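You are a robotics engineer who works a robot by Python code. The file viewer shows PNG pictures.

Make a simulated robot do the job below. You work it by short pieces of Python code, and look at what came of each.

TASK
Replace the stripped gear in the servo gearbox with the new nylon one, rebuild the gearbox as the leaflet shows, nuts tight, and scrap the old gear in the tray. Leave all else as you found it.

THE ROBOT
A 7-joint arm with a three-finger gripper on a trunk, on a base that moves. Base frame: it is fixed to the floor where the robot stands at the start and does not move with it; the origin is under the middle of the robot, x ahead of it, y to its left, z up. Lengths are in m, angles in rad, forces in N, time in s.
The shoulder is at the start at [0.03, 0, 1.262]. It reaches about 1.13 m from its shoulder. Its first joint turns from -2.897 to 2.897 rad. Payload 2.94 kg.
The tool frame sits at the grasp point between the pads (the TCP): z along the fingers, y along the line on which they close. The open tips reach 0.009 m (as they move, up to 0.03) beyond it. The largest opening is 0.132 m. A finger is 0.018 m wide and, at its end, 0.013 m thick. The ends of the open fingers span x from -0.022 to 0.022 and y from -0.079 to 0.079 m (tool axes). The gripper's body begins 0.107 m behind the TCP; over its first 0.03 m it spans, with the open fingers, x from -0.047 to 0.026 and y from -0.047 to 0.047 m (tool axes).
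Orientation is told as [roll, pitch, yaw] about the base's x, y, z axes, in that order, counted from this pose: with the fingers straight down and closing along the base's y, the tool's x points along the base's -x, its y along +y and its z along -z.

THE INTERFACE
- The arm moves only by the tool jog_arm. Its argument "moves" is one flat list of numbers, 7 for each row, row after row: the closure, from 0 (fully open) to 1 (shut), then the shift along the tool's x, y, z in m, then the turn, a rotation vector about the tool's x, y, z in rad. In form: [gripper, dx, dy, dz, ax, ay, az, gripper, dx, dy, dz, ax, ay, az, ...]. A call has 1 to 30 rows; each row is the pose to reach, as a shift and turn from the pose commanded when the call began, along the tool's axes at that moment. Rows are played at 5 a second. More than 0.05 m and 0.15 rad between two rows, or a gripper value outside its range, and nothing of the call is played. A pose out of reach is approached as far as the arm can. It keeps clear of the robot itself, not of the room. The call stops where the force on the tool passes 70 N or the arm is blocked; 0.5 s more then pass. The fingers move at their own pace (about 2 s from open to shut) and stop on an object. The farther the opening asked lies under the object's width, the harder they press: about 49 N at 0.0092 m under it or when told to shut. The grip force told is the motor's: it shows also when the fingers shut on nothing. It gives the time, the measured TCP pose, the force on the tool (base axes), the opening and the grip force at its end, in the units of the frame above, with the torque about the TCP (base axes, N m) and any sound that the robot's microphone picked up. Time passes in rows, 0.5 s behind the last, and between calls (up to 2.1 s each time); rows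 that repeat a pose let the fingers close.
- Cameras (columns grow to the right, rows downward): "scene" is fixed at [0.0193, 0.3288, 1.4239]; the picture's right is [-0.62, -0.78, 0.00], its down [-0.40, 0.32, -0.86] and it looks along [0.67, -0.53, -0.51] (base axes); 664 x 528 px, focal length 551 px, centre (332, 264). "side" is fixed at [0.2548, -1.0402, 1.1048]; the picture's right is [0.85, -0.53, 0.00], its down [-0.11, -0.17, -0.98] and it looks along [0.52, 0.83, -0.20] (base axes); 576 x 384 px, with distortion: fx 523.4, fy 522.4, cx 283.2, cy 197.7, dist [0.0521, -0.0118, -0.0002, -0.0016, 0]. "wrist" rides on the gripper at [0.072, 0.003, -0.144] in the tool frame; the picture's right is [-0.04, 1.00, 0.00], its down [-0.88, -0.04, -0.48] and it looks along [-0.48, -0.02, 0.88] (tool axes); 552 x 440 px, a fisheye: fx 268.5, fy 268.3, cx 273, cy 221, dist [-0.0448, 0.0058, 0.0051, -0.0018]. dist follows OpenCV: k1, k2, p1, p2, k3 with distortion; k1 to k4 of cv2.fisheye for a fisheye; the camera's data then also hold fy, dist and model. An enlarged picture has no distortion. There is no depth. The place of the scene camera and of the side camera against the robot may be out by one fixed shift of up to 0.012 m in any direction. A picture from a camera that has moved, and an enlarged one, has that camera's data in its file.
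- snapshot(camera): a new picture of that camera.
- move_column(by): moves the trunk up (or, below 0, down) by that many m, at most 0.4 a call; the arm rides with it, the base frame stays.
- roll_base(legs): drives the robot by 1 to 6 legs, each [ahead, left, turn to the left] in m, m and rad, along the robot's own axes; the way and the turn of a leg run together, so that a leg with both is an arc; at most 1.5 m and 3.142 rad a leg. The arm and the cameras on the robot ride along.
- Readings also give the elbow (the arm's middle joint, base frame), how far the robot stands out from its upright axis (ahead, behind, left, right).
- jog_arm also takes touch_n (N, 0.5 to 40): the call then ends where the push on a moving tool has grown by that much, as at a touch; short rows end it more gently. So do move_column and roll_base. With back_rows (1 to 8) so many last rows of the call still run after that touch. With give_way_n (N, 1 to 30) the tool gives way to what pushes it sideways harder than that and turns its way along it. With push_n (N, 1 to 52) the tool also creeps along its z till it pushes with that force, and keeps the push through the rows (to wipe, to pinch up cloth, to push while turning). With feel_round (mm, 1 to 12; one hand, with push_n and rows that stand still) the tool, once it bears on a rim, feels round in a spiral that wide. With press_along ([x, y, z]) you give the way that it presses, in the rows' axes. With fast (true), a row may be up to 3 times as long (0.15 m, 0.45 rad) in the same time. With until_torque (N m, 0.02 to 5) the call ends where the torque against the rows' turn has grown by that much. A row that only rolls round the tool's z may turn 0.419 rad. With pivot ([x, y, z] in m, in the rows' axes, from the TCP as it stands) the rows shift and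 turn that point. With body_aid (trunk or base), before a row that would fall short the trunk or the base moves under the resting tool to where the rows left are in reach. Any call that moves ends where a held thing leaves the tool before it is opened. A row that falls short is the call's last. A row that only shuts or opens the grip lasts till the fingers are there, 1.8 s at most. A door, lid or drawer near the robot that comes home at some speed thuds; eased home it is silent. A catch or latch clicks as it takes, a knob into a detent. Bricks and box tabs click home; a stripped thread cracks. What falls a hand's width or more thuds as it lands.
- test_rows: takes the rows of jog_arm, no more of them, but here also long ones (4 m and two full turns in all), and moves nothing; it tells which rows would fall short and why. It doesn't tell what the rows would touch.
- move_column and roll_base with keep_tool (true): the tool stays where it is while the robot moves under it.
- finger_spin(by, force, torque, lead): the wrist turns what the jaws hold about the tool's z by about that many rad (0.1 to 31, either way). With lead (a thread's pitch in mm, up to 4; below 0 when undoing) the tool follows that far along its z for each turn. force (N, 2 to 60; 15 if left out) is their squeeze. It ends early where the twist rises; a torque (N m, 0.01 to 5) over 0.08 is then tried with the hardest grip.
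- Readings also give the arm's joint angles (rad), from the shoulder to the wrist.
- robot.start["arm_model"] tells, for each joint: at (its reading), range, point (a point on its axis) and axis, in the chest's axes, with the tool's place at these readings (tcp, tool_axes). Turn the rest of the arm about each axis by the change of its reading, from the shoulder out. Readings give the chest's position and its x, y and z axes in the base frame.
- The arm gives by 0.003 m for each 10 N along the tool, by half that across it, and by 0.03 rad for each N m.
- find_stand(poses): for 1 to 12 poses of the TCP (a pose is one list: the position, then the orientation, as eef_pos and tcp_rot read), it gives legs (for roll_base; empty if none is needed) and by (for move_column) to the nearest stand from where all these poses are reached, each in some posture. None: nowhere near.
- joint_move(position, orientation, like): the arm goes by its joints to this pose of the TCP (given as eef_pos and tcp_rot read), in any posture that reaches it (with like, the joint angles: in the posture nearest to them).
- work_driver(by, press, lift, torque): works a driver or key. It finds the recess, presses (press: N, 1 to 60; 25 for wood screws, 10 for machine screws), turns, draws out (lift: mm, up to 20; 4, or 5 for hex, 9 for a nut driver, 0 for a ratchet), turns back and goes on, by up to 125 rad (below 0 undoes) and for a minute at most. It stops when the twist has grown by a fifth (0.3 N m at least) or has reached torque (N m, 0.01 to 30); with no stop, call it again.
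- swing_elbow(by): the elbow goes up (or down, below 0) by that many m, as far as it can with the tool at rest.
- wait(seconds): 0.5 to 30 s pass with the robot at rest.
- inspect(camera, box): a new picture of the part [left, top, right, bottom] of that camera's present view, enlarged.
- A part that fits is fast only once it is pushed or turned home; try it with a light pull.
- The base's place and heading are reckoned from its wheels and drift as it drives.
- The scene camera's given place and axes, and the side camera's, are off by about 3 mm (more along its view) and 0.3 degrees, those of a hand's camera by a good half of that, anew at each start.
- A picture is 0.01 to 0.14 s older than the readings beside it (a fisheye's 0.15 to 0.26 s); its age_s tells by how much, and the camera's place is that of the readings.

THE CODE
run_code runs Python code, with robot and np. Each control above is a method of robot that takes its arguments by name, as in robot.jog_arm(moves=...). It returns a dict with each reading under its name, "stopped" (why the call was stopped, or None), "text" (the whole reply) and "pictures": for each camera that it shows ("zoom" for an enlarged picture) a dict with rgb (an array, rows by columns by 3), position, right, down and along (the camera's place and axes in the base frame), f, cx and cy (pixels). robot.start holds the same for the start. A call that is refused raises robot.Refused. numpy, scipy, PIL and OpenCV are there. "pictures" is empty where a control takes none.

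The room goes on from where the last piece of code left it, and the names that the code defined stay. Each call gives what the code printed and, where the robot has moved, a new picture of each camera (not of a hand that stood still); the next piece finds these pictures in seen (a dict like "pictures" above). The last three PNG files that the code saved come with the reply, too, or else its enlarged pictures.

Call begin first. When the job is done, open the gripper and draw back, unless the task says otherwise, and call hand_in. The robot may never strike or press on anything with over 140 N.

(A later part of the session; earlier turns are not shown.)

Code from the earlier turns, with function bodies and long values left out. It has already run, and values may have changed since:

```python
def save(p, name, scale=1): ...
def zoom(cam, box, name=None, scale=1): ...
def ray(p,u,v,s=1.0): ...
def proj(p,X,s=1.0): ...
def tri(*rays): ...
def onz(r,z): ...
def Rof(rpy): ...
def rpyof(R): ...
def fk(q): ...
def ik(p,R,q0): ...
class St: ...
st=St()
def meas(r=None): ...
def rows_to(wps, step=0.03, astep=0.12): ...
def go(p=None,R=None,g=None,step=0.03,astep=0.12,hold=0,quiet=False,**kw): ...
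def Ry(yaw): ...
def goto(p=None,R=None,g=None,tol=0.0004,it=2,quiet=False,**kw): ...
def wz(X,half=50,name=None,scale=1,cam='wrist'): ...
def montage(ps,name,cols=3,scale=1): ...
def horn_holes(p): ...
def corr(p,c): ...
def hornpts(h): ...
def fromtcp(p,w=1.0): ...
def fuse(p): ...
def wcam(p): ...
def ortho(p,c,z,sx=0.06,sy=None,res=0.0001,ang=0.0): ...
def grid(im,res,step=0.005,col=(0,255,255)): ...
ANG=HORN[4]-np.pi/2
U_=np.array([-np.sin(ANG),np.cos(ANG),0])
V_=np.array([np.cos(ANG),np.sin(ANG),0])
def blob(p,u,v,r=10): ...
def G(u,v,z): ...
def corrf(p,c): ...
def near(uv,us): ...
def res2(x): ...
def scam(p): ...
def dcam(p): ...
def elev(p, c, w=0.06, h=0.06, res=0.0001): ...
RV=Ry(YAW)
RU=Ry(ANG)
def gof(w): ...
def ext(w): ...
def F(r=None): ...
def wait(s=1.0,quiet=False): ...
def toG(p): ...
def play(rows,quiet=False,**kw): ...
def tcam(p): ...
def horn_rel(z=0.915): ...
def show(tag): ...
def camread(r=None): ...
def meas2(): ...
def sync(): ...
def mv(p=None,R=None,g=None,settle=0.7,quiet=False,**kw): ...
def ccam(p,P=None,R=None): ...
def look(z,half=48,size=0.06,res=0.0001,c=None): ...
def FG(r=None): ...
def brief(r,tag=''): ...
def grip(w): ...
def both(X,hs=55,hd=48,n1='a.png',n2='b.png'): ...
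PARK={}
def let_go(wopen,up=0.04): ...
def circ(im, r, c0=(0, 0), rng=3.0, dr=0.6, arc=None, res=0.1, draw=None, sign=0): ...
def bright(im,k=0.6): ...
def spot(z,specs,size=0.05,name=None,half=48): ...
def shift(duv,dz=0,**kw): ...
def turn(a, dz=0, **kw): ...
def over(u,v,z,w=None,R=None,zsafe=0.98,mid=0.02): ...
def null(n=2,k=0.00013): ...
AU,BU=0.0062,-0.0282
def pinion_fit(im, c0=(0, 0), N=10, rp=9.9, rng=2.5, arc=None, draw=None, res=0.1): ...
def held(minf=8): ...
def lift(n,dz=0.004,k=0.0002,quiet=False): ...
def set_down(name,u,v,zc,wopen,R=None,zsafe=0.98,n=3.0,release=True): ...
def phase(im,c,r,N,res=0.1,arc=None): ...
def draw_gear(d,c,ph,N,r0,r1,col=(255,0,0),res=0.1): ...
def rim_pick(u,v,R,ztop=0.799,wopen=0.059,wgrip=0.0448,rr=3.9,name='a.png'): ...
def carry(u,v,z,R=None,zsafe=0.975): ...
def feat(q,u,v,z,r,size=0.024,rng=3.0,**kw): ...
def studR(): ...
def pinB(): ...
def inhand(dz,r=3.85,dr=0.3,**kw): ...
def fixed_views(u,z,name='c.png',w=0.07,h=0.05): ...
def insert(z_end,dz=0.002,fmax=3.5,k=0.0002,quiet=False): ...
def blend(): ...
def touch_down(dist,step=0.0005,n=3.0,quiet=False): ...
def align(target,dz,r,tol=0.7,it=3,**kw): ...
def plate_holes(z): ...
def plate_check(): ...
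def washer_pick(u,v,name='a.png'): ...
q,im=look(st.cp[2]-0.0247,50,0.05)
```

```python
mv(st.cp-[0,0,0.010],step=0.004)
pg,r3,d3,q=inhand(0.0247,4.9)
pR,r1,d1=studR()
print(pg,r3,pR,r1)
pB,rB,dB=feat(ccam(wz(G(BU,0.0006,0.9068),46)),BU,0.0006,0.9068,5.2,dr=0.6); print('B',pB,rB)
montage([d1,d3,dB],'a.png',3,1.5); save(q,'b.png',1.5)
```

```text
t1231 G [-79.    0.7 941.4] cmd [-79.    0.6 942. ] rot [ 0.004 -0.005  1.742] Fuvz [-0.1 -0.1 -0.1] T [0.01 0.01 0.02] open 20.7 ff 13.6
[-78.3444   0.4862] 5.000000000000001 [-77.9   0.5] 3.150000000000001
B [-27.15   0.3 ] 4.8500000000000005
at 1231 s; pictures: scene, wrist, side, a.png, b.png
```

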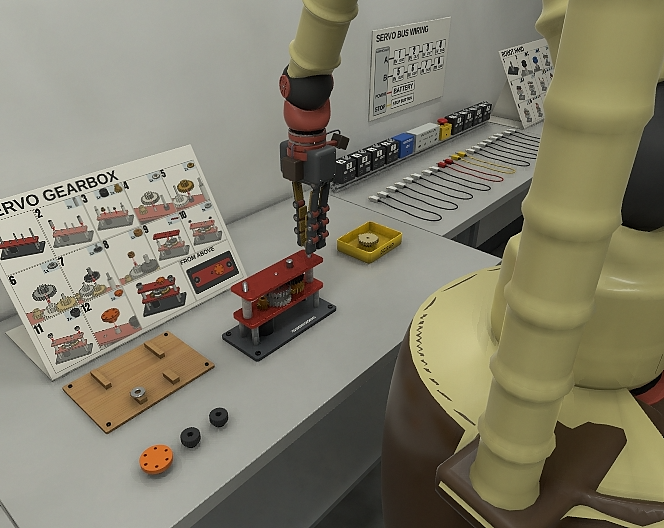

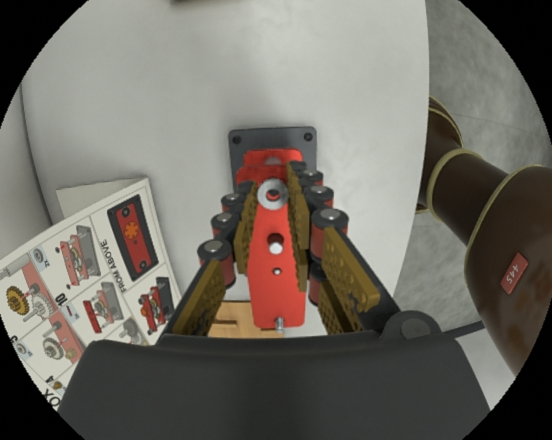

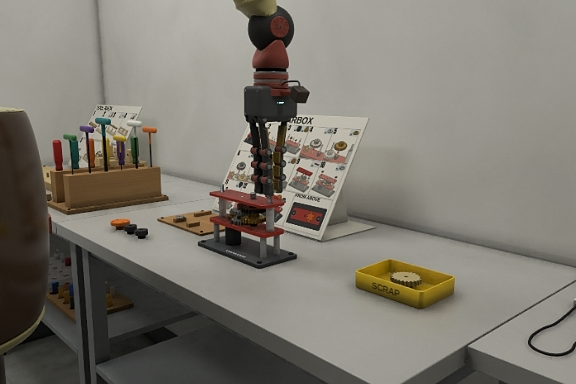

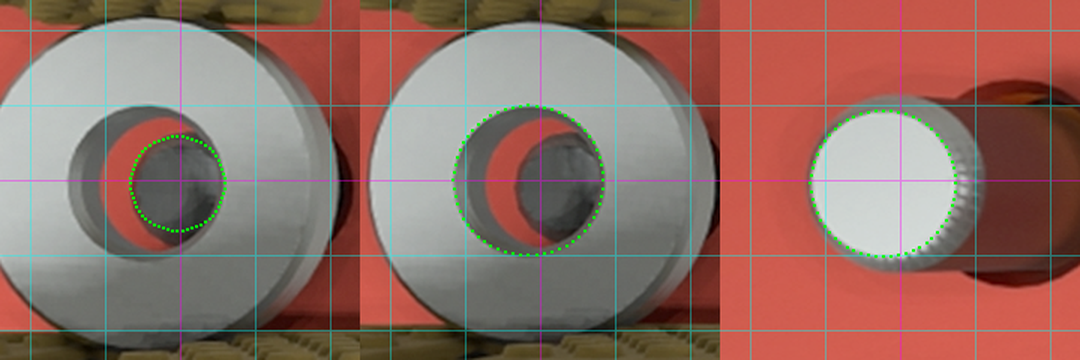

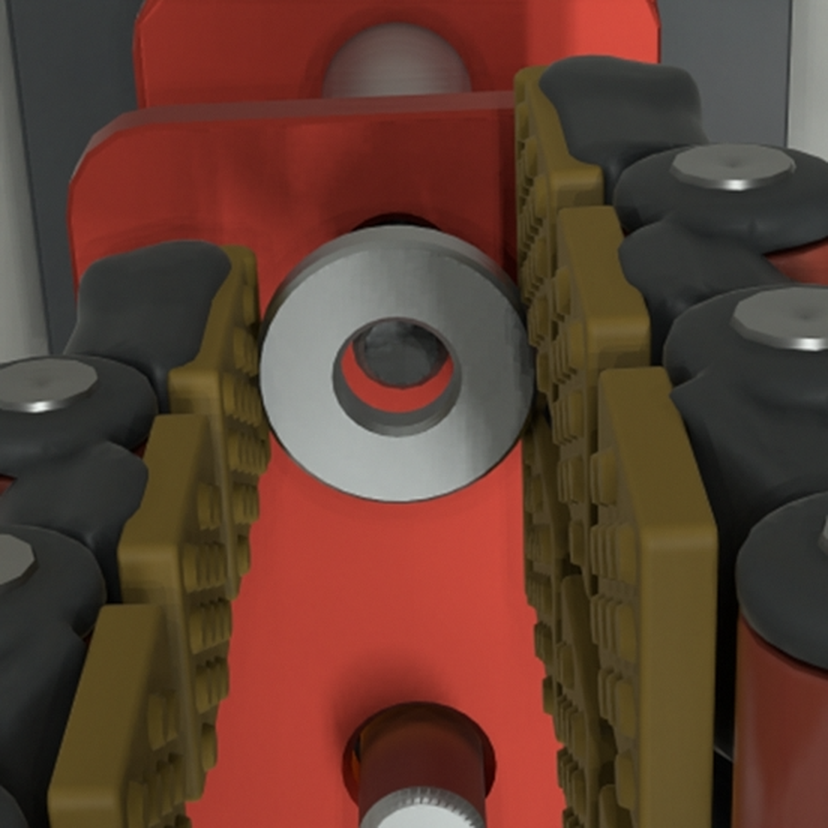

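```python
shift([0.4,0])
ok=insert(0.9255,dz=0.002,fmax=3)
q,im=look(st.cp[2]-0.0247,50,0.05); montage([q['rgb'],grid(bright(im,0.7),0.0001)],'a.png',2)
a1,b1=fixed_views(-0.0785,0.905,'c.png',w=0.07,h=0.05)
```

```text
t1233 G [-78.4   1.2 940. ] cmd [-78.7   0.6 939.9] rot [ 0.004 -0.005  1.742] Fuvz [0.1 0.1 0.3] T [0.02 0.01 0.03] open 20.7 ff 14.0
 t1235 G [-79.8   1.2 937. ] cmd [-78.7   0.6 937.9] rot [ 0.004 -0.005  1.742] Fuvz [-0.2 -0.  -0.3] T [-0.02 -0.01 -0.03] open 20.7 ff 14.3
 t1236 G [-79.4   0.5 935.5] cmd [-78.7   0.6 935.9] rot [ 0.004 -0.005  1.74 ] Fuvz [-0.1  0.1 -0.5] T [0.01 0.   0.  ] open 20.7 ff 13.8
 t1237 G [-79.5   0.8 933.5] cmd [-78.7   0.6 933.9] rot [ 0.002 -0.005  1.74 ] Fuvz [ 0.5  0.6 -0.3] T [0.03 0.02 0.  ] open 20.7 ff 14.4
 t1238 G [-79.7   1.7 932. ] cmd [-78.7   0.6 931.9] rot [ 0.004 -0.005  1.74 ] Fuvz [-0.2  0.4 -0. ] T [ 0.01  0.03 -0.01] open 20.7 ff 14.3
 t1239 G [-78.1   0.6 930. ] cmd [-78.7   0.6 929.9] rot [ 0.002 -0.005  1.742] Fuvz [ 0.3  1.  -0.4] T [ 0.   -0.02  0.02] open 20.7 ff 14.3
 t1240 G [-78.    1.1 929.1] cmd [-78.7   0.8 927.9] rot [ 0.004 -0.005  1.742] Fuvz [-0.4  0.7 -0.6] T [ 0.01 -0.01  0.  ] open 20.7 ff 14.2
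 t1242 G [-78.6  -0.2 926. ] cmd [-78.7   0.8 925.9] rot [ 0.002 -0.005  1.74 ] Fuvz [1.3 0.7 0.4] T [0.01 0.02 0.01] open 20.7 ff 13.7
 t1242 G [-78.5   0.7 925.9] cmd [-78.4   0.9 925.5] rot [ 0.004 -0.005  1.742] Fuvz [ 1.1  0.8 -0. ] T [ 0.02 -0.01 -0.02] open 20.7 ff 14.2
at 1242 s; pictures: scene, wrist, side, a.png, c.png
```

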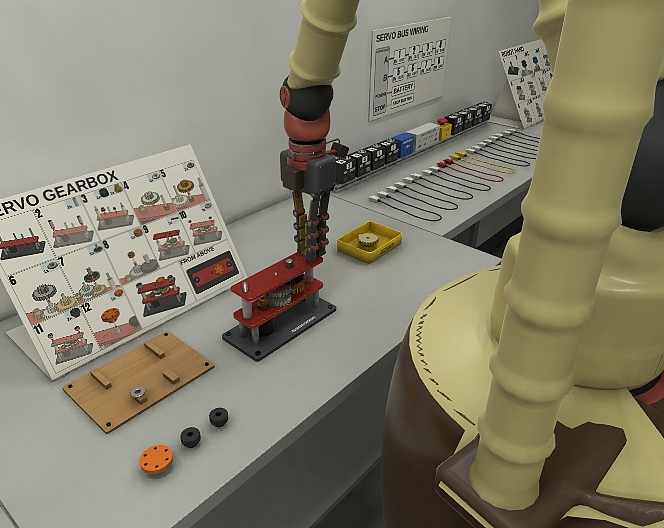

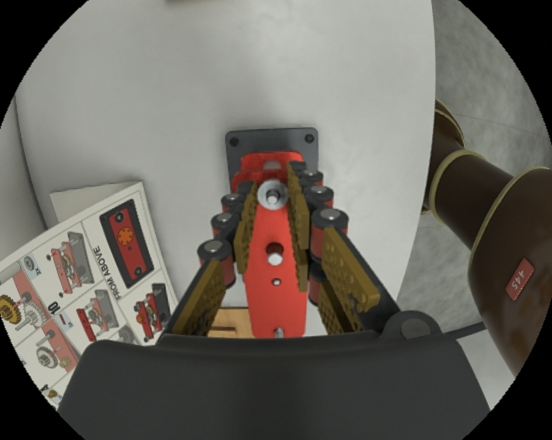

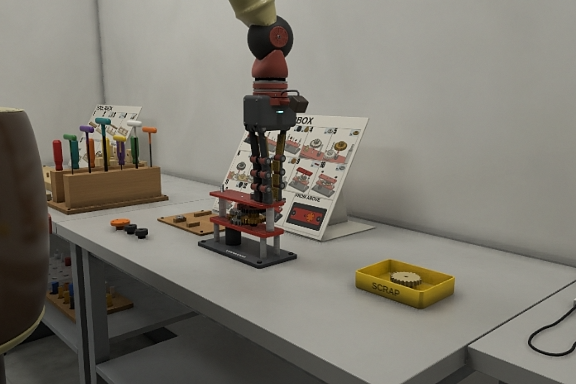

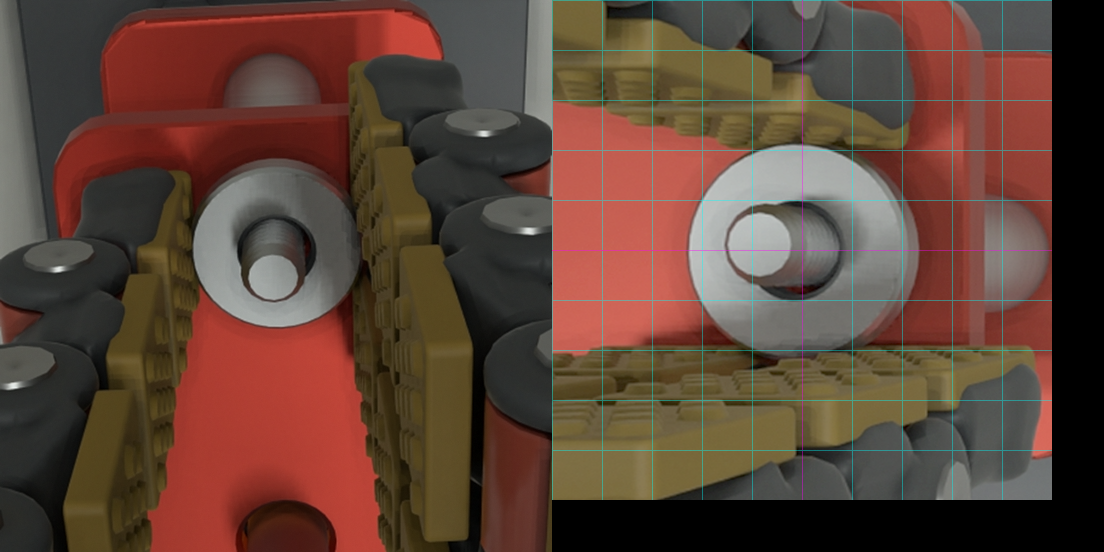

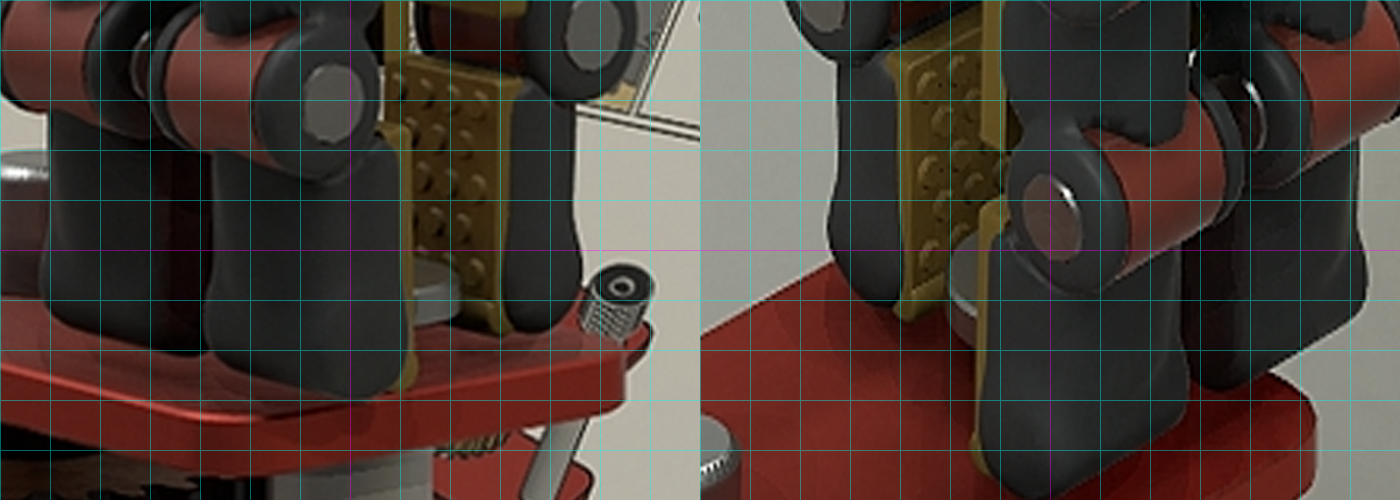

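```python
go(st.cp+(U_*0.3+V_*0.4)/1000-[0,0,0.0015],step=0.0007,hold=3,touch_n=3)
let_go(0.031,0.04)
a1,b1=fixed_views(-0.0785,0.9,'c.png',w=0.07,h=0.05)
washer_pick(0.2891,0.0212)
```

```text
t1244 G [-79.1   0.2 924.7] cmd [-78.1   1.3 924. ] rot [ 0.002 -0.005  1.74 ] Fuvz [-0.1  0.9  0.2] T [ 0.01 -0.02 -0.01] open 20.7 ff 14.6
open t1246 G [-78.9   0.5 924.4] cmd [-78.1   1.3 924. ] rot [ 0.004 -0.005  1.742] Fuvz [ 0.2  0.3 -0.1] T [0.01 0.03 0.02] open 31.3 ff 0.2
 t1257 G [288.1  19.7 835.2] cmd [289.   21.1 835. ] rot [ 0.004 -0.001  0.166] Fuvz [-0.   0.2  0.2] T [ 0.01  0.   -0.02] open 30.7 ff 0.1
   circle [0.65 0.4 ] r 5.00 s 1.16
 t1259 G [289.1  21.8 823.3] cmd [289.5  21.4 822.3] rot [ 0.004 -0.001  0.166] Fuvz [ 0.1 -0.2 -0.1] T [-0.01  0.    0.  ] open 30.7 ff 0.0
   circle [-0.75 -0.6 ] r 5.00 s 1.19
grip t1262 G [289.2  22.2 823.4] cmd [289.5  21.4 822.3] rot [0.004 0.001 0.168] Fuvz [-0.  -0.2  0. ] T [0.01 0.04 0.  ] open 21.5 ff 15.2
   circle [-0.2  -0.85] r 4.85 s 1.17
lifted t1264 G [291.7  22.6 828.3] cmd [289.5  21.4 828.3] rot [0.002 0.001 0.168] Fuvz [-0.1 -0.1 -0.1] T [ 0.01  0.01 -0.03] open 21.5 ff 15.8
   circle [-0.2 -0.8] r 4.80 s 1.20
at 1264 s; pictures: scene, wrist, side, c.png, a.png
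```

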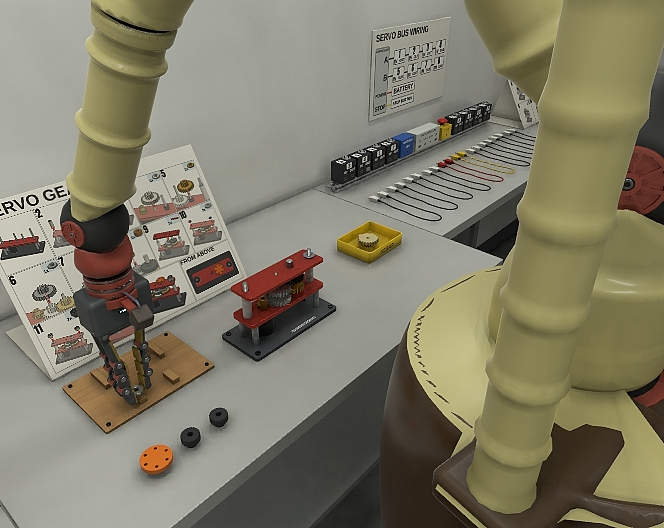

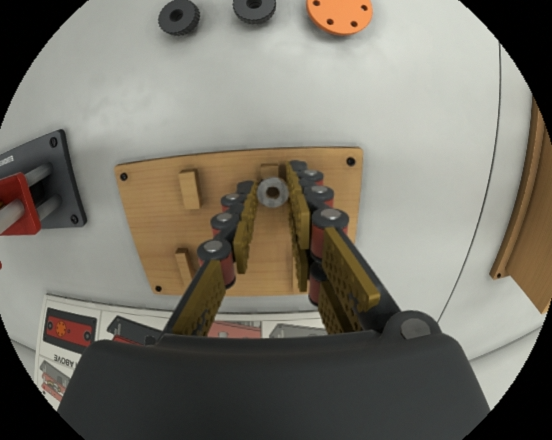

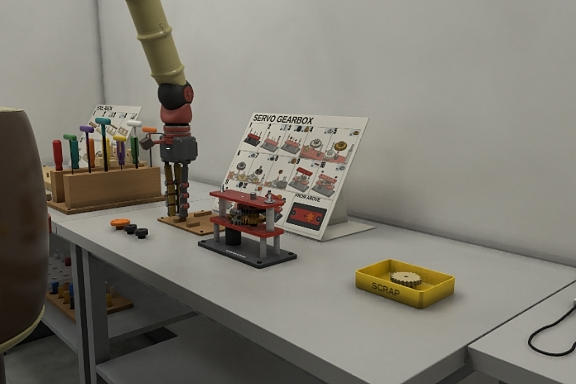

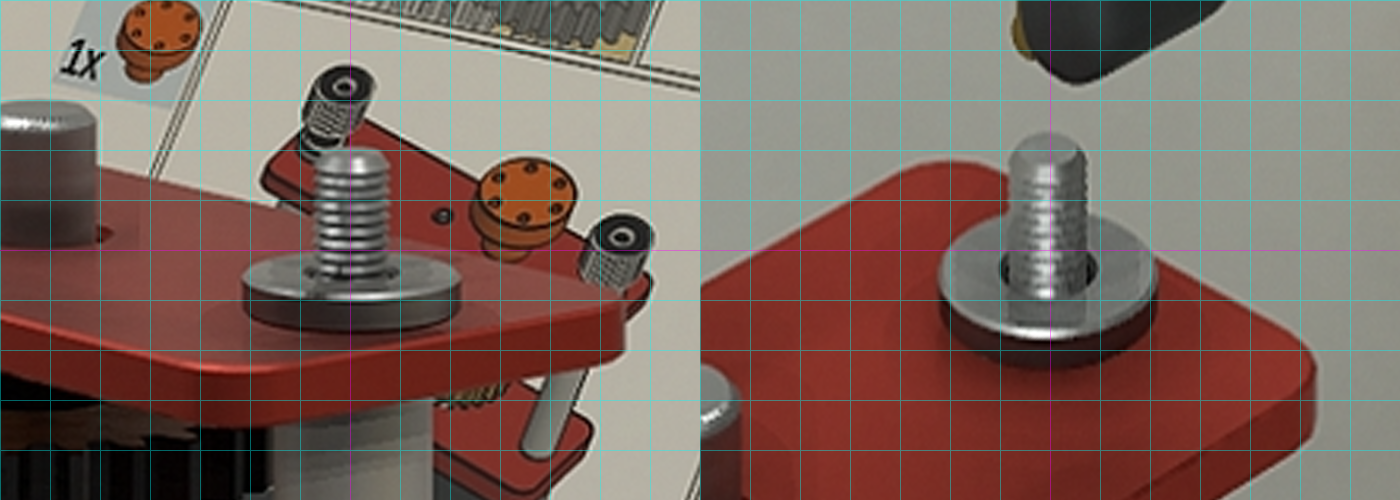

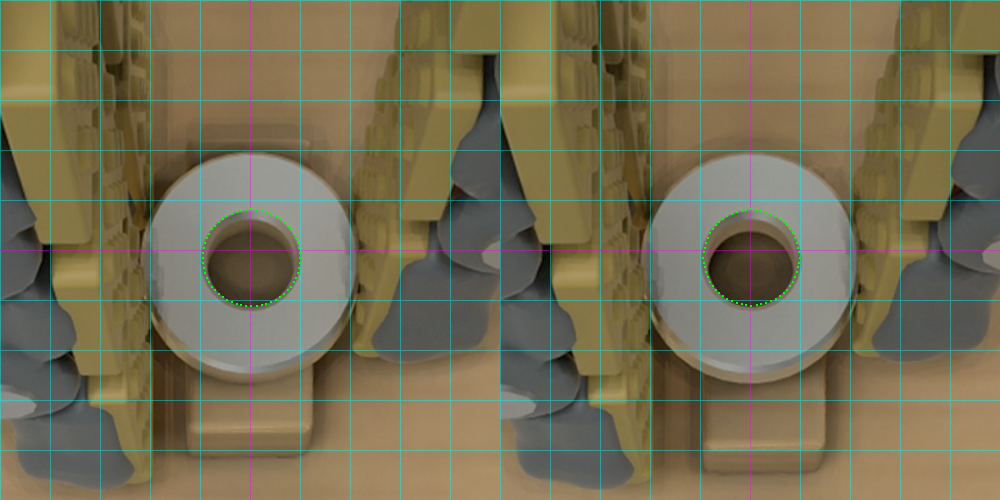

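```python
carry(0.0778+0.0007,0.0008,0.942)
pg,r3,d3,q=inhand(0.0247,4.9)
qq=ccam(wz(G(0.0778,0.0008,0.911),46)); pL,r1,d1=feat(qq,0.0778,0.0008,0.9112,3.2,dr=0.4)
print(pg,r3,pL,r1)
montage([d1,d3],'a.png',2,1.5); save(q,'b.png',1.5)
a1,b1=fixed_views(0.0778,0.912,'c.png',w=0.07,h=0.05)
```

```text
t1274 G [ 79.2   2.1 941.8] cmd [ 78.5   0.9 942. ] rot [-0.002  0.002  1.74 ] Fuvz [-0.3 -0.2 -0.3] T [-0.01  0.02  0.01] open 21.3 ff 16.4
[77.6886  1.0597] 4.8500000000000005 [78.6   1.75] 3.750000000000001
at 1275 s; pictures: scene, wrist, side, a.png, b.png, c.png
```

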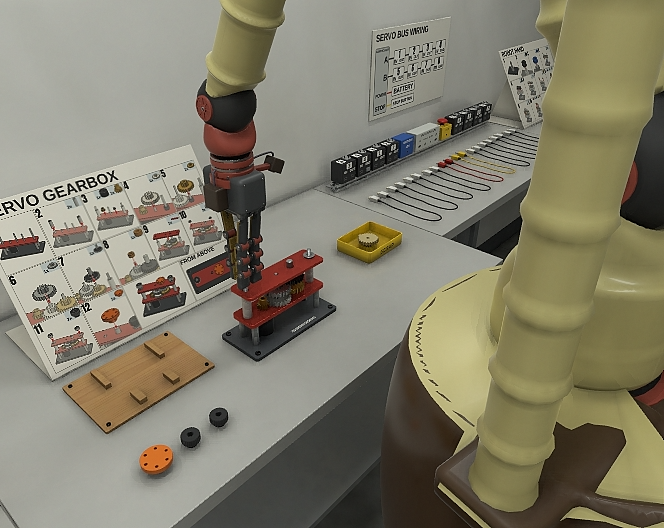

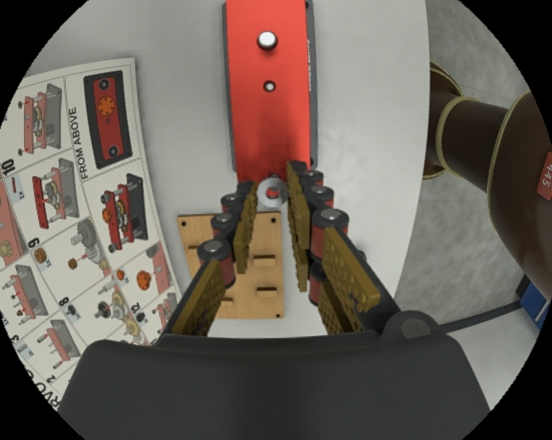

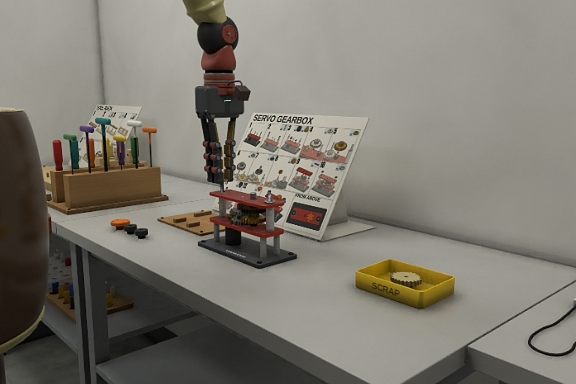

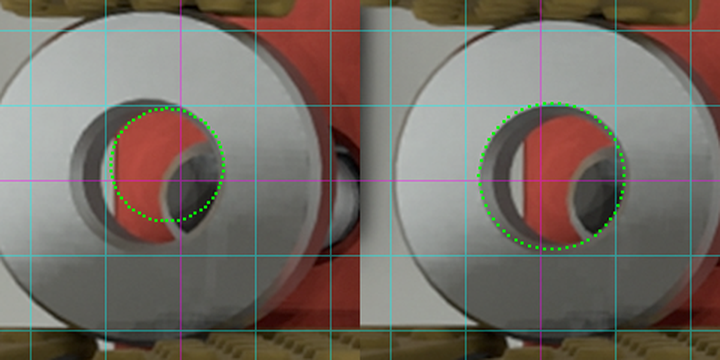

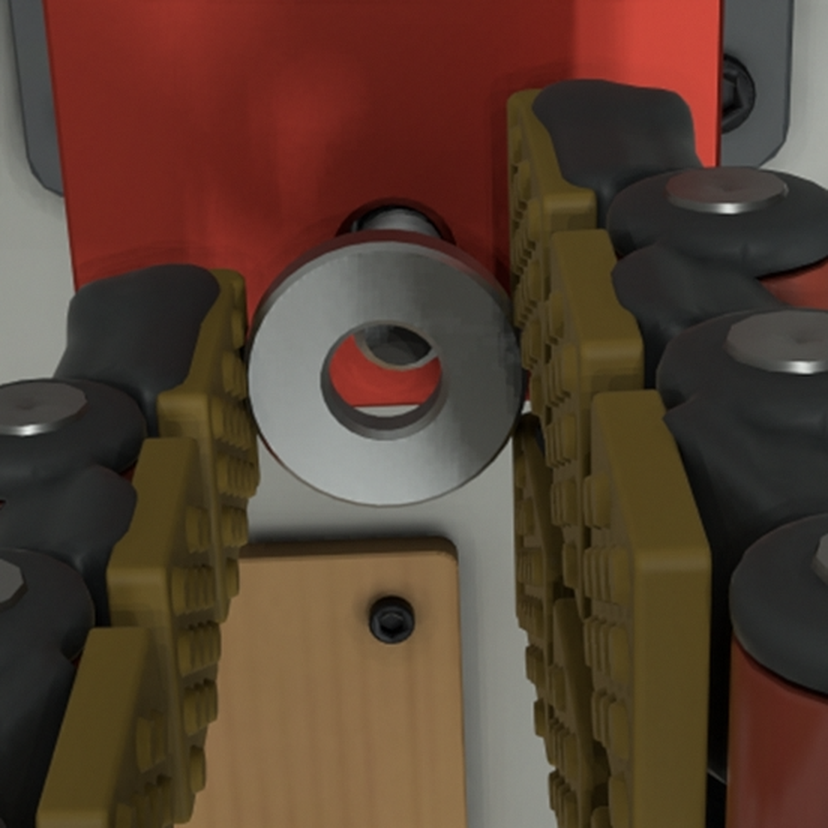

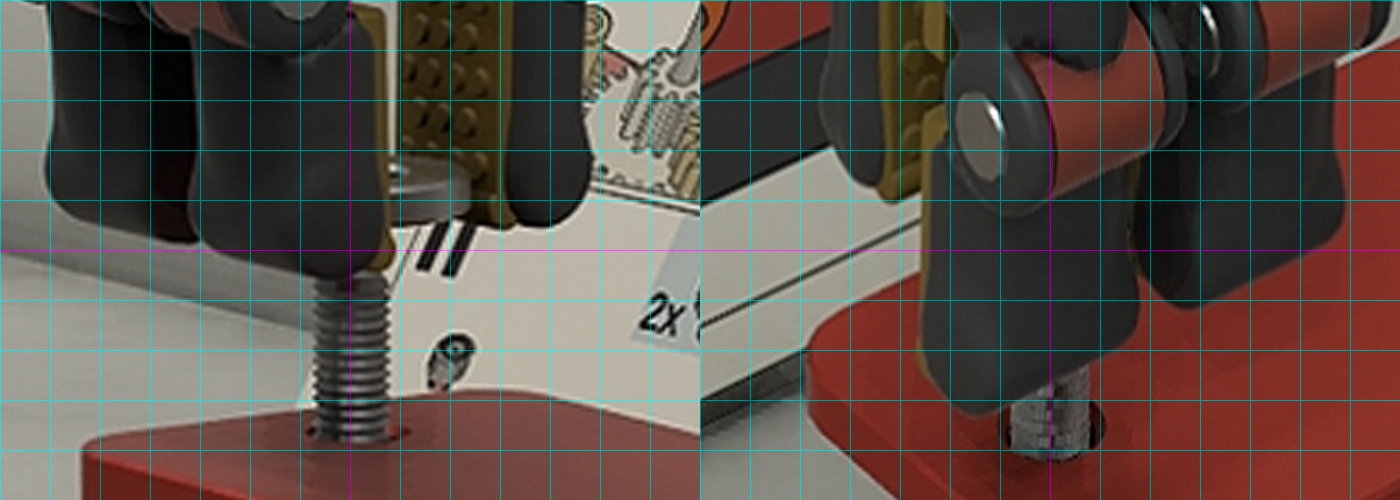

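```python
shift([-1.2,-0.8],-0.001)
def wview(u,v=0.0008):
    qq=ccam(wz(G(u,v,0.911),46)); t=toG(st.cp)
    im=ortho(qq,G(t[0],t[1],0.9112),0.9112,0.03,0.03,0.0001,ANG); return grid(bright(im,0.8),0.0001),qq
d,qq=wview(0.0778); montage([d],'a.png',1,2); save(qq,'b.png',1.5)
```

```text
at 1276 s; pictures: scene, wrist, side, a.png, b.png
```

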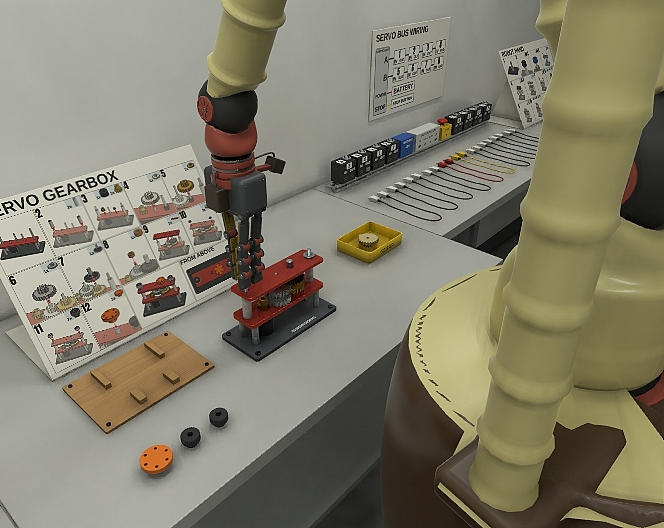

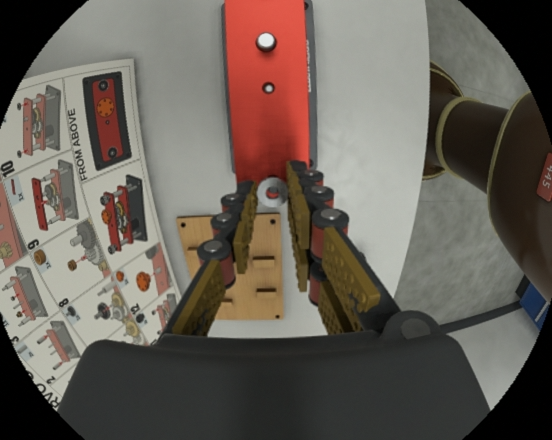

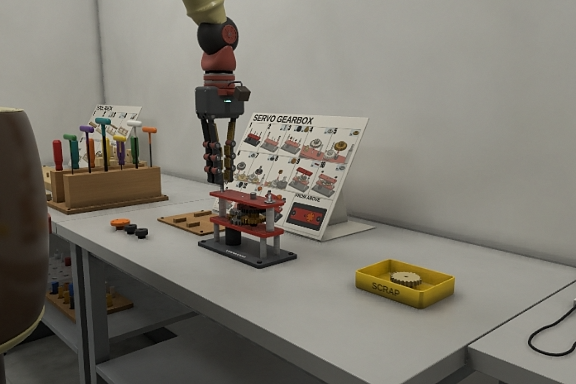

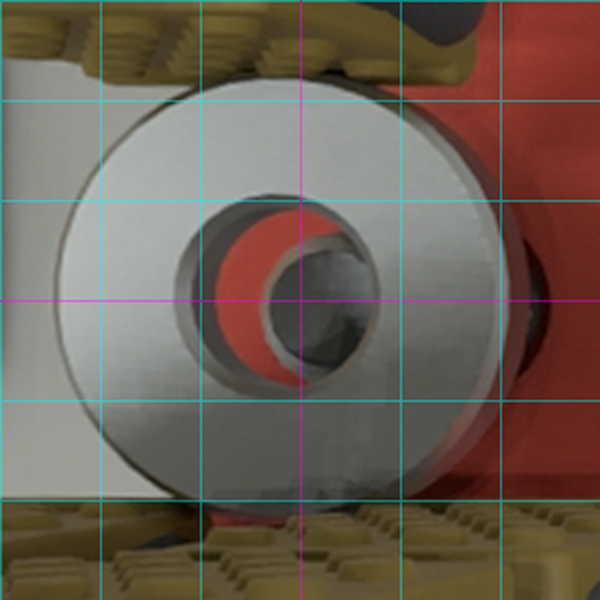

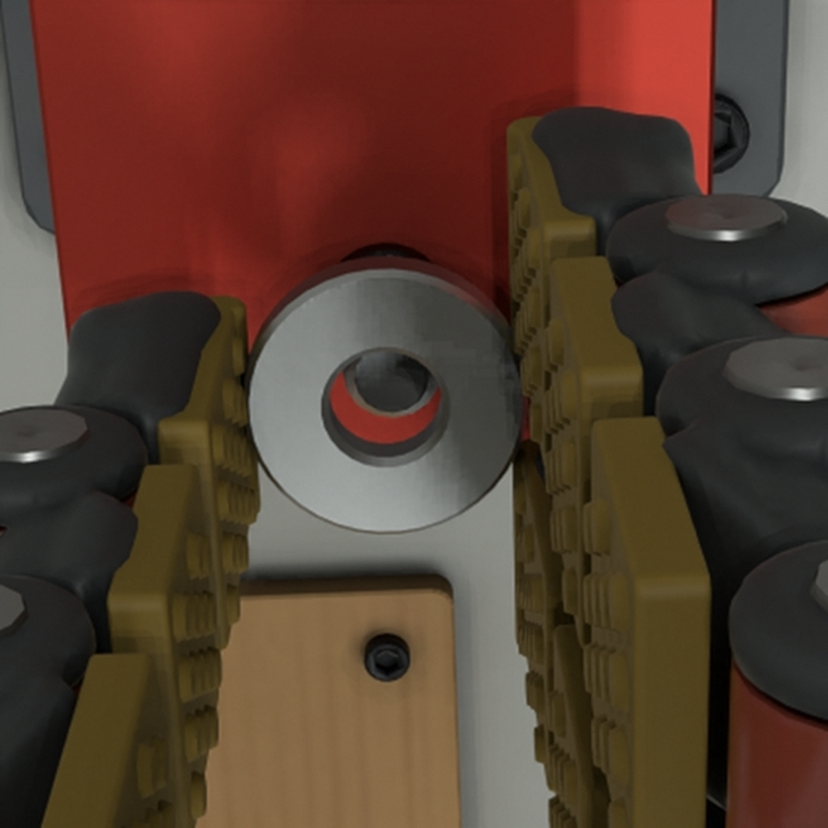

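```python
shift([-0.3,-0.3])
ok=insert(0.9250,dz=0.002,fmax=3)
q,im=look(st.cp[2]-0.0247,50,0.05); montage([q['rgb'],grid(bright(im,0.7),0.0001)],'a.png',2)
a1,b1=fixed_views(0.0778,0.905,'c.png',w=0.07,h=0.05)
```

```text
t1278 G [ 77.   -0.8 939.4] cmd [ 77.1  -0.1 939.3] rot [-0.002  0.002  1.74 ] Fuvz [-0.   0.  -0.3] T [ 0.02 -0.01 -0.01] open 21.3 ff 16.4
 t1279 G [ 78.3  -1.2 938.3] cmd [ 77.1  -0.1 937.3] rot [-0.002  0.002  1.74 ] Fuvz [-0.1 -0.  -0.1] T [ 0.03 -0.01  0.01] open 21.3 ff 16.3
 t1280 G [ 76.7  -0.5 935.8] cmd [ 77.1  -0.1 935.3] rot [-0.004  0.001  1.74 ] Fuvz [1.4 0.3 1. ] T [0.02 0.04 0.  ] open 21.3 ff 15.1
 t1281 G [ 78.5  -0.  934.2] cmd [ 77.4  -0.  933.3] rot [-0.004  0.002  1.74 ] Fuvz [1.  1.1 0.6] T [ 0.01 -0.03  0.  ] open 21.3 ff 14.9
 t1283 G [ 77.4   0.1 930.9] cmd [ 77.6   0.2 931.3] rot [-0.002  0.002  1.74 ] Fuvz [ 0.   0.1 -0.3] T [ 0.02 -0.01 -0.03] open 21.3 ff 13.9
 t1284 G [ 77.2   0.8 930.6] cmd [ 77.6   0.2 929.3] rot [-0.002  0.002  1.74 ] Fuvz [-0.3 -0.  -0.4] T [0.03 0.   0.01] open 21.3 ff 14.8
 t1285 G [ 77.9   0.6 927.6] cmd [ 77.6   0.2 927.3] rot [-0.002  0.002  1.74 ] Fuvz [0.2 0.1 0.1] T [0.02 0.01 0.02] open 21.3 ff 14.3
 t1286 G [ 78.4   0.8 924.4] cmd [ 77.6   0.2 925.3] rot [-0.002  0.001  1.74 ] Fuvz [ 2.3 -0.7  0.5] T [0.03 0.01 0.01] open 21.3 ff 15.0
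 t1287 G [ 78.4   0.9 924.4] cmd [ 78.    0.1 925. ] rot [-0.002  0.001  1.74 ] Fuvz [ 2.2 -0.6 -0.4] T [ 0.05  0.03 -0.01] open 21.3 ff 14.3
at 1287 s; pictures: scene, wrist, side, a.png, c.png
```

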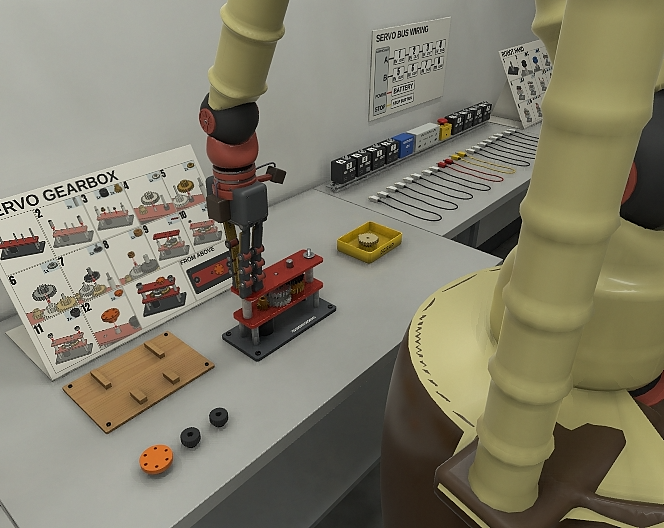

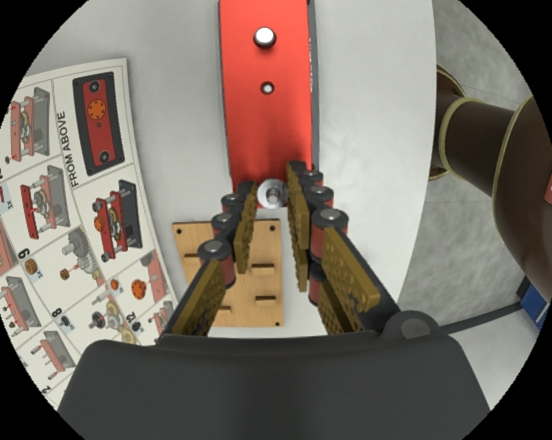

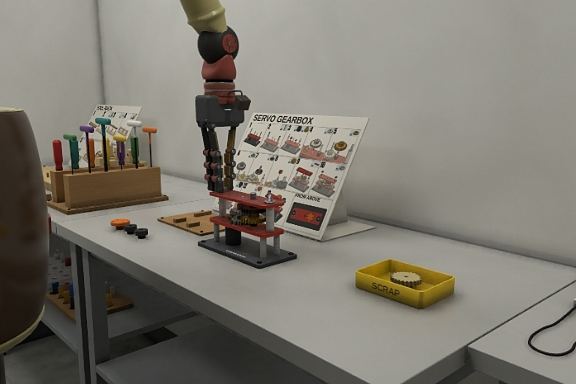

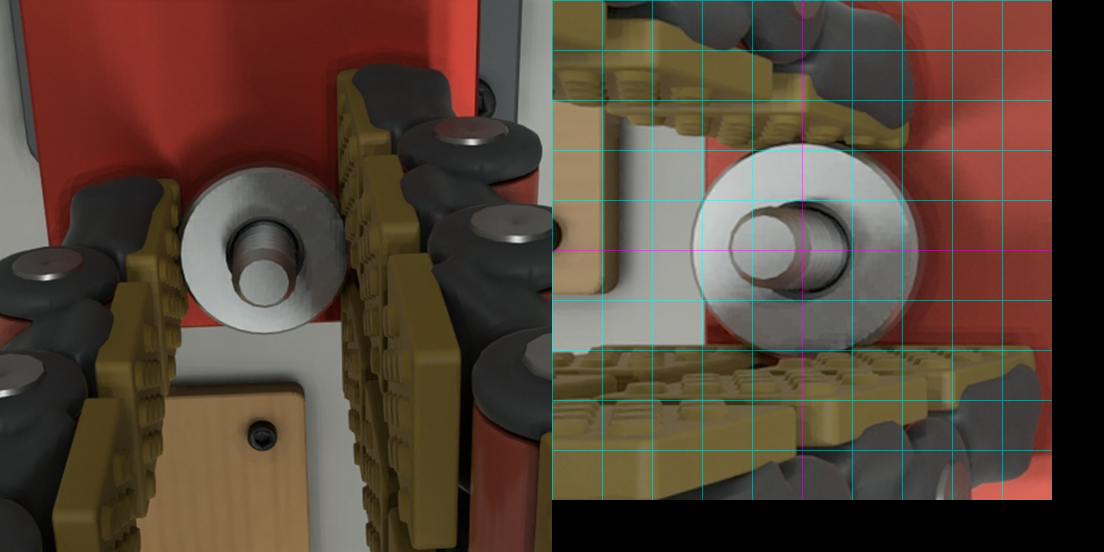

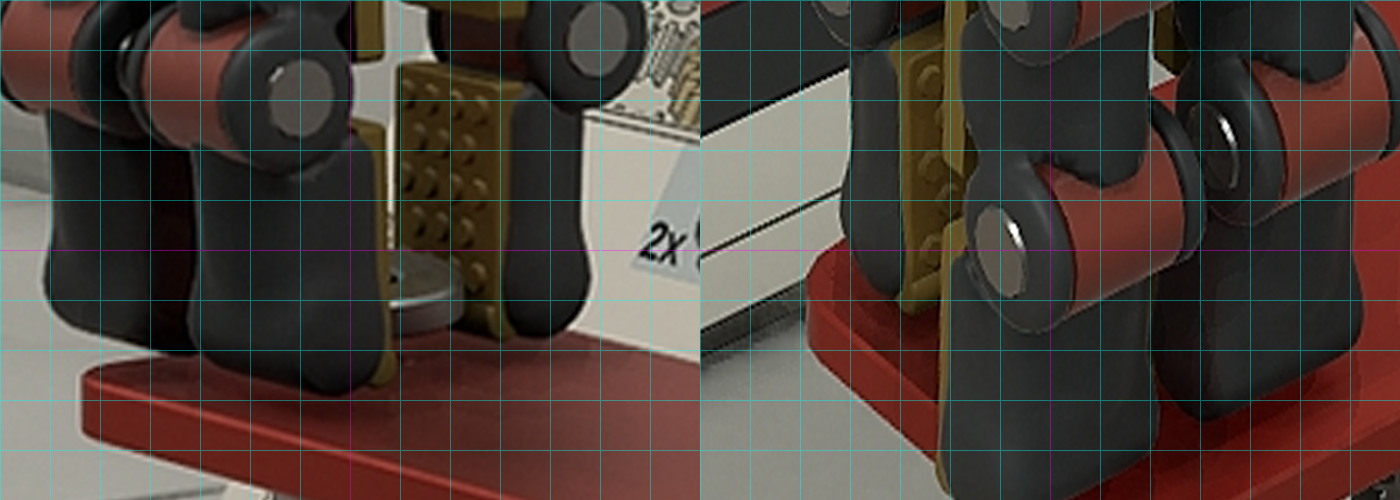

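```python
go(st.cp+(U_*0.4-V_*0.1)/1000-[0,0,0.0008],step=0.0007,hold=3,touch_n=3)
let_go(0.031,0.04)
a1,b1=fixed_views(0.0778,0.9,'c.png',w=0.07,h=0.05)
print(PARK.get('nutR'),PARK.get('nutL'),PARK.keys())
```

```text
t1288 G [ 78.3   0.1 924.6] cmd [ 78.4  -0.  924.2] rot [-0.002  0.002  1.74 ] Fuvz [-0.1 -0.2 -0.6] T [ 0.04 -0.01  0.02] open 21.3 ff 14.6
open t1290 G [ 78.6   0.4 924.3] cmd [ 78.4  -0.  924.2] rot [ 0.005 -0.002  1.74 ] Fuvz [ 0.3 -0.3 -0. ] T [0.02 0.02 0.04] open 30.9 ff 0.2
{'p': array([0.5645, 0.1397, 0.8151]), 'R': array([[ 0.1695, -0.9855,  0.    ],
       [-0.9855, -0.1695,  0.    ],
       [ 0.    ,  0.    , -1.    ]]), 'w': 0.0268} {'p': array([0.5728, 0.0898, 0.8181]), 'R': array([[ 0.1695, -0.9855,  0.    ],
       [-0.9855, -0.1695,  0.    ],
       [ 0.    ,  0.    , -1.    ]]), 'w': 0.0267} dict_keys(['horn', 'nutR', 'nutL', 'washL', 'washR', 'plate', 'spacer', 'out', 'grey', 'brass'])
at 1292 s; pictures: scene, wrist, side, c.png
```

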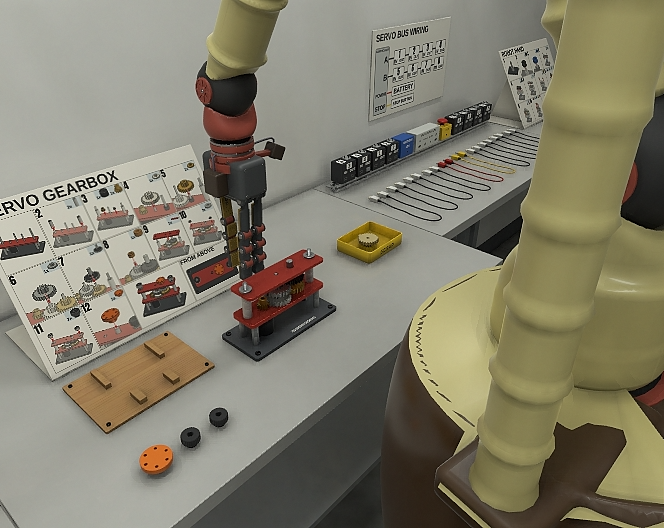

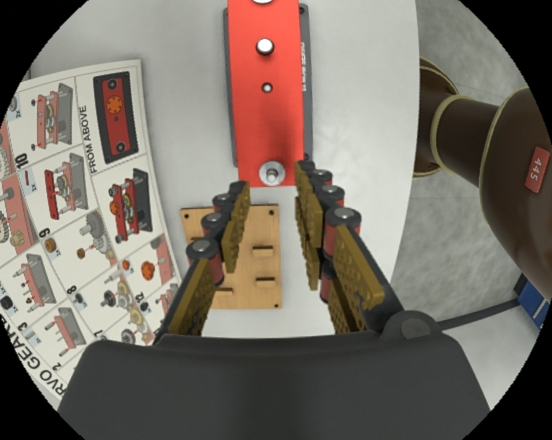

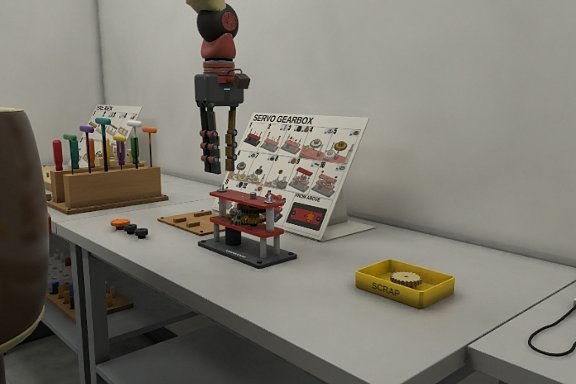

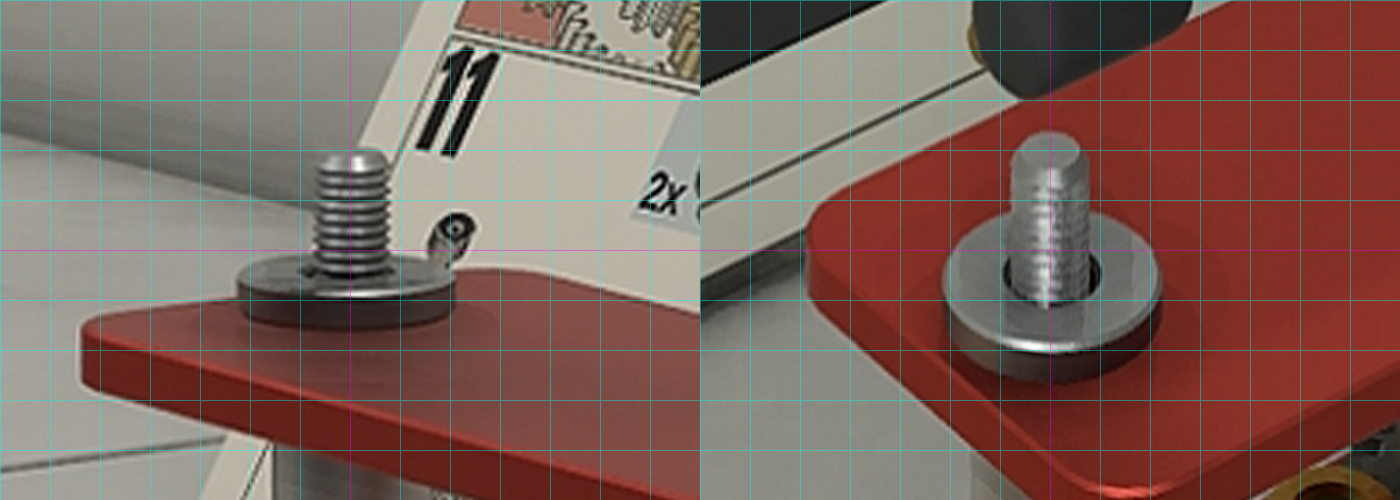

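```python
over(0.2345,-0.110,0.838,0.040,R=RV)
o,q,d=spot(0.7995,[dict(r=5.0,dr=0.4),dict(r=13.2,dr=0.8)],size=0.05,name='a.png')
```

```text
t1299 G [ 233.5 -111.   838.5] cmd [ 234.4 -110.1  838. ] rot [-0.001  0.001  1.739] Fuvz [-0.1 -0.1  0.1] T [ 0.   -0.01  0.01] open 40.0 ff 0.0
   circle [-0.05  1.05] r 4.95 s 1.10
   circle [-0.5  1. ] r 13.65 s 1.01
at 1299 s; pictures: scene, wrist, side, a.png
```

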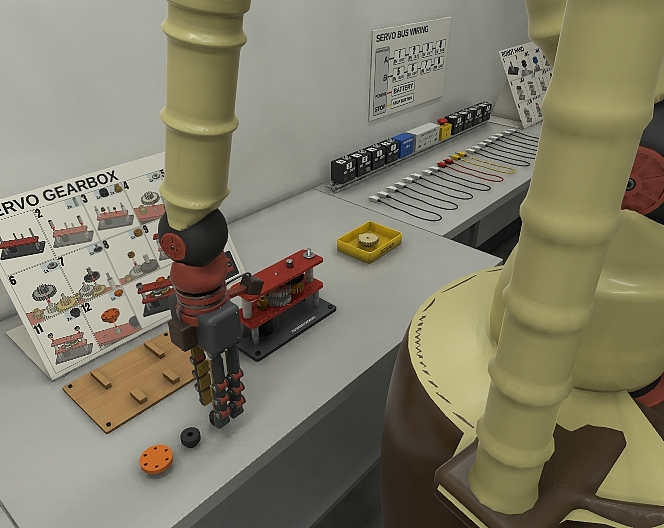

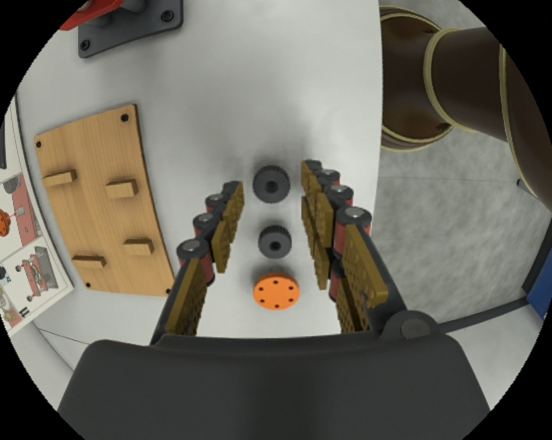

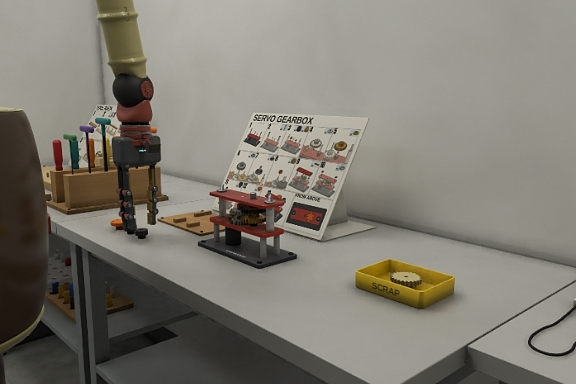

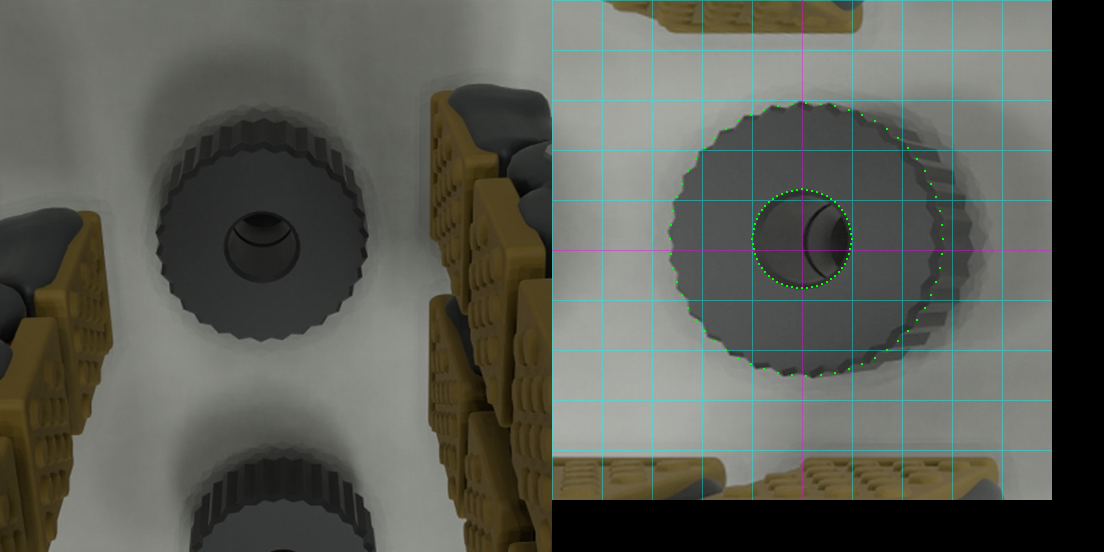

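```python
def nut_pick(o):
    t=toG(st.cp)[:2]+o/1000*0.7
    mv(G(t[0],t[1],0.8155),RV,step=0.005,touch_n=5)
    o,q,d=spot(0.7995,[dict(r=5.0,dr=0.4)])
    if np.linalg.norm(o[0])>0.9: shift(o[0]*0.5); o,q,d=spot(0.7995,[dict(r=5.0,dr=0.4)])
    grip(0.021); z0=st.cp[2]
    o0,q0,d0=spot(0.7995,[dict(r=5.0,dr=0.4)])
    go(st.cp+[0,0,0.008],step=0.002,hold=3,quiet=True); brief(wait(1.0,True),'lifted'); held()
    o1,q1,d1=spot(0.8075,[dict(r=5.0,dr=0.4)])
    montage([d0,d1],'a.png',2); return z0,o1[0]
z0,oo=nut_pick(o[0])
```

```text
t1301 G [ 235.  -109.5  815.8] cmd [ 234.4 -109.4  815.5] rot [-0.001  0.001  1.739] Fuvz [-0.3  0.1 -0.1] T [-0.04  0.    0.02] open 40.0 ff 0.1
   circle [-0.65 -1.1 ] r 4.95 s 1.10
   circle [ 0.1  -0.35] r 4.95 s 1.10
grip t1304 G [ 235.1 -110.6  815.3] cmd [ 234.1 -110.   815.5] rot [0.001 0.001 1.739] Fuvz [-0.  -0.3  0.2] T [ 0.01 -0.01 -0.01] open 26.6 ff 24.4
   circle [-1.    0.05] r 4.95 s 1.07
lifted t1307 G [ 234.2 -110.6  823.1] cmd [ 234.1 -110.   823.5] rot [0.001 0.    1.739] Fuvz [ 0.  -0.  -0.1] T [-0.02 -0.01 -0.01] open 26.6 ff 24.0
   circle [-1.    0.05] r 4.95 s 1.08
at 1307 s; pictures: scene, wrist, side, a.png
```

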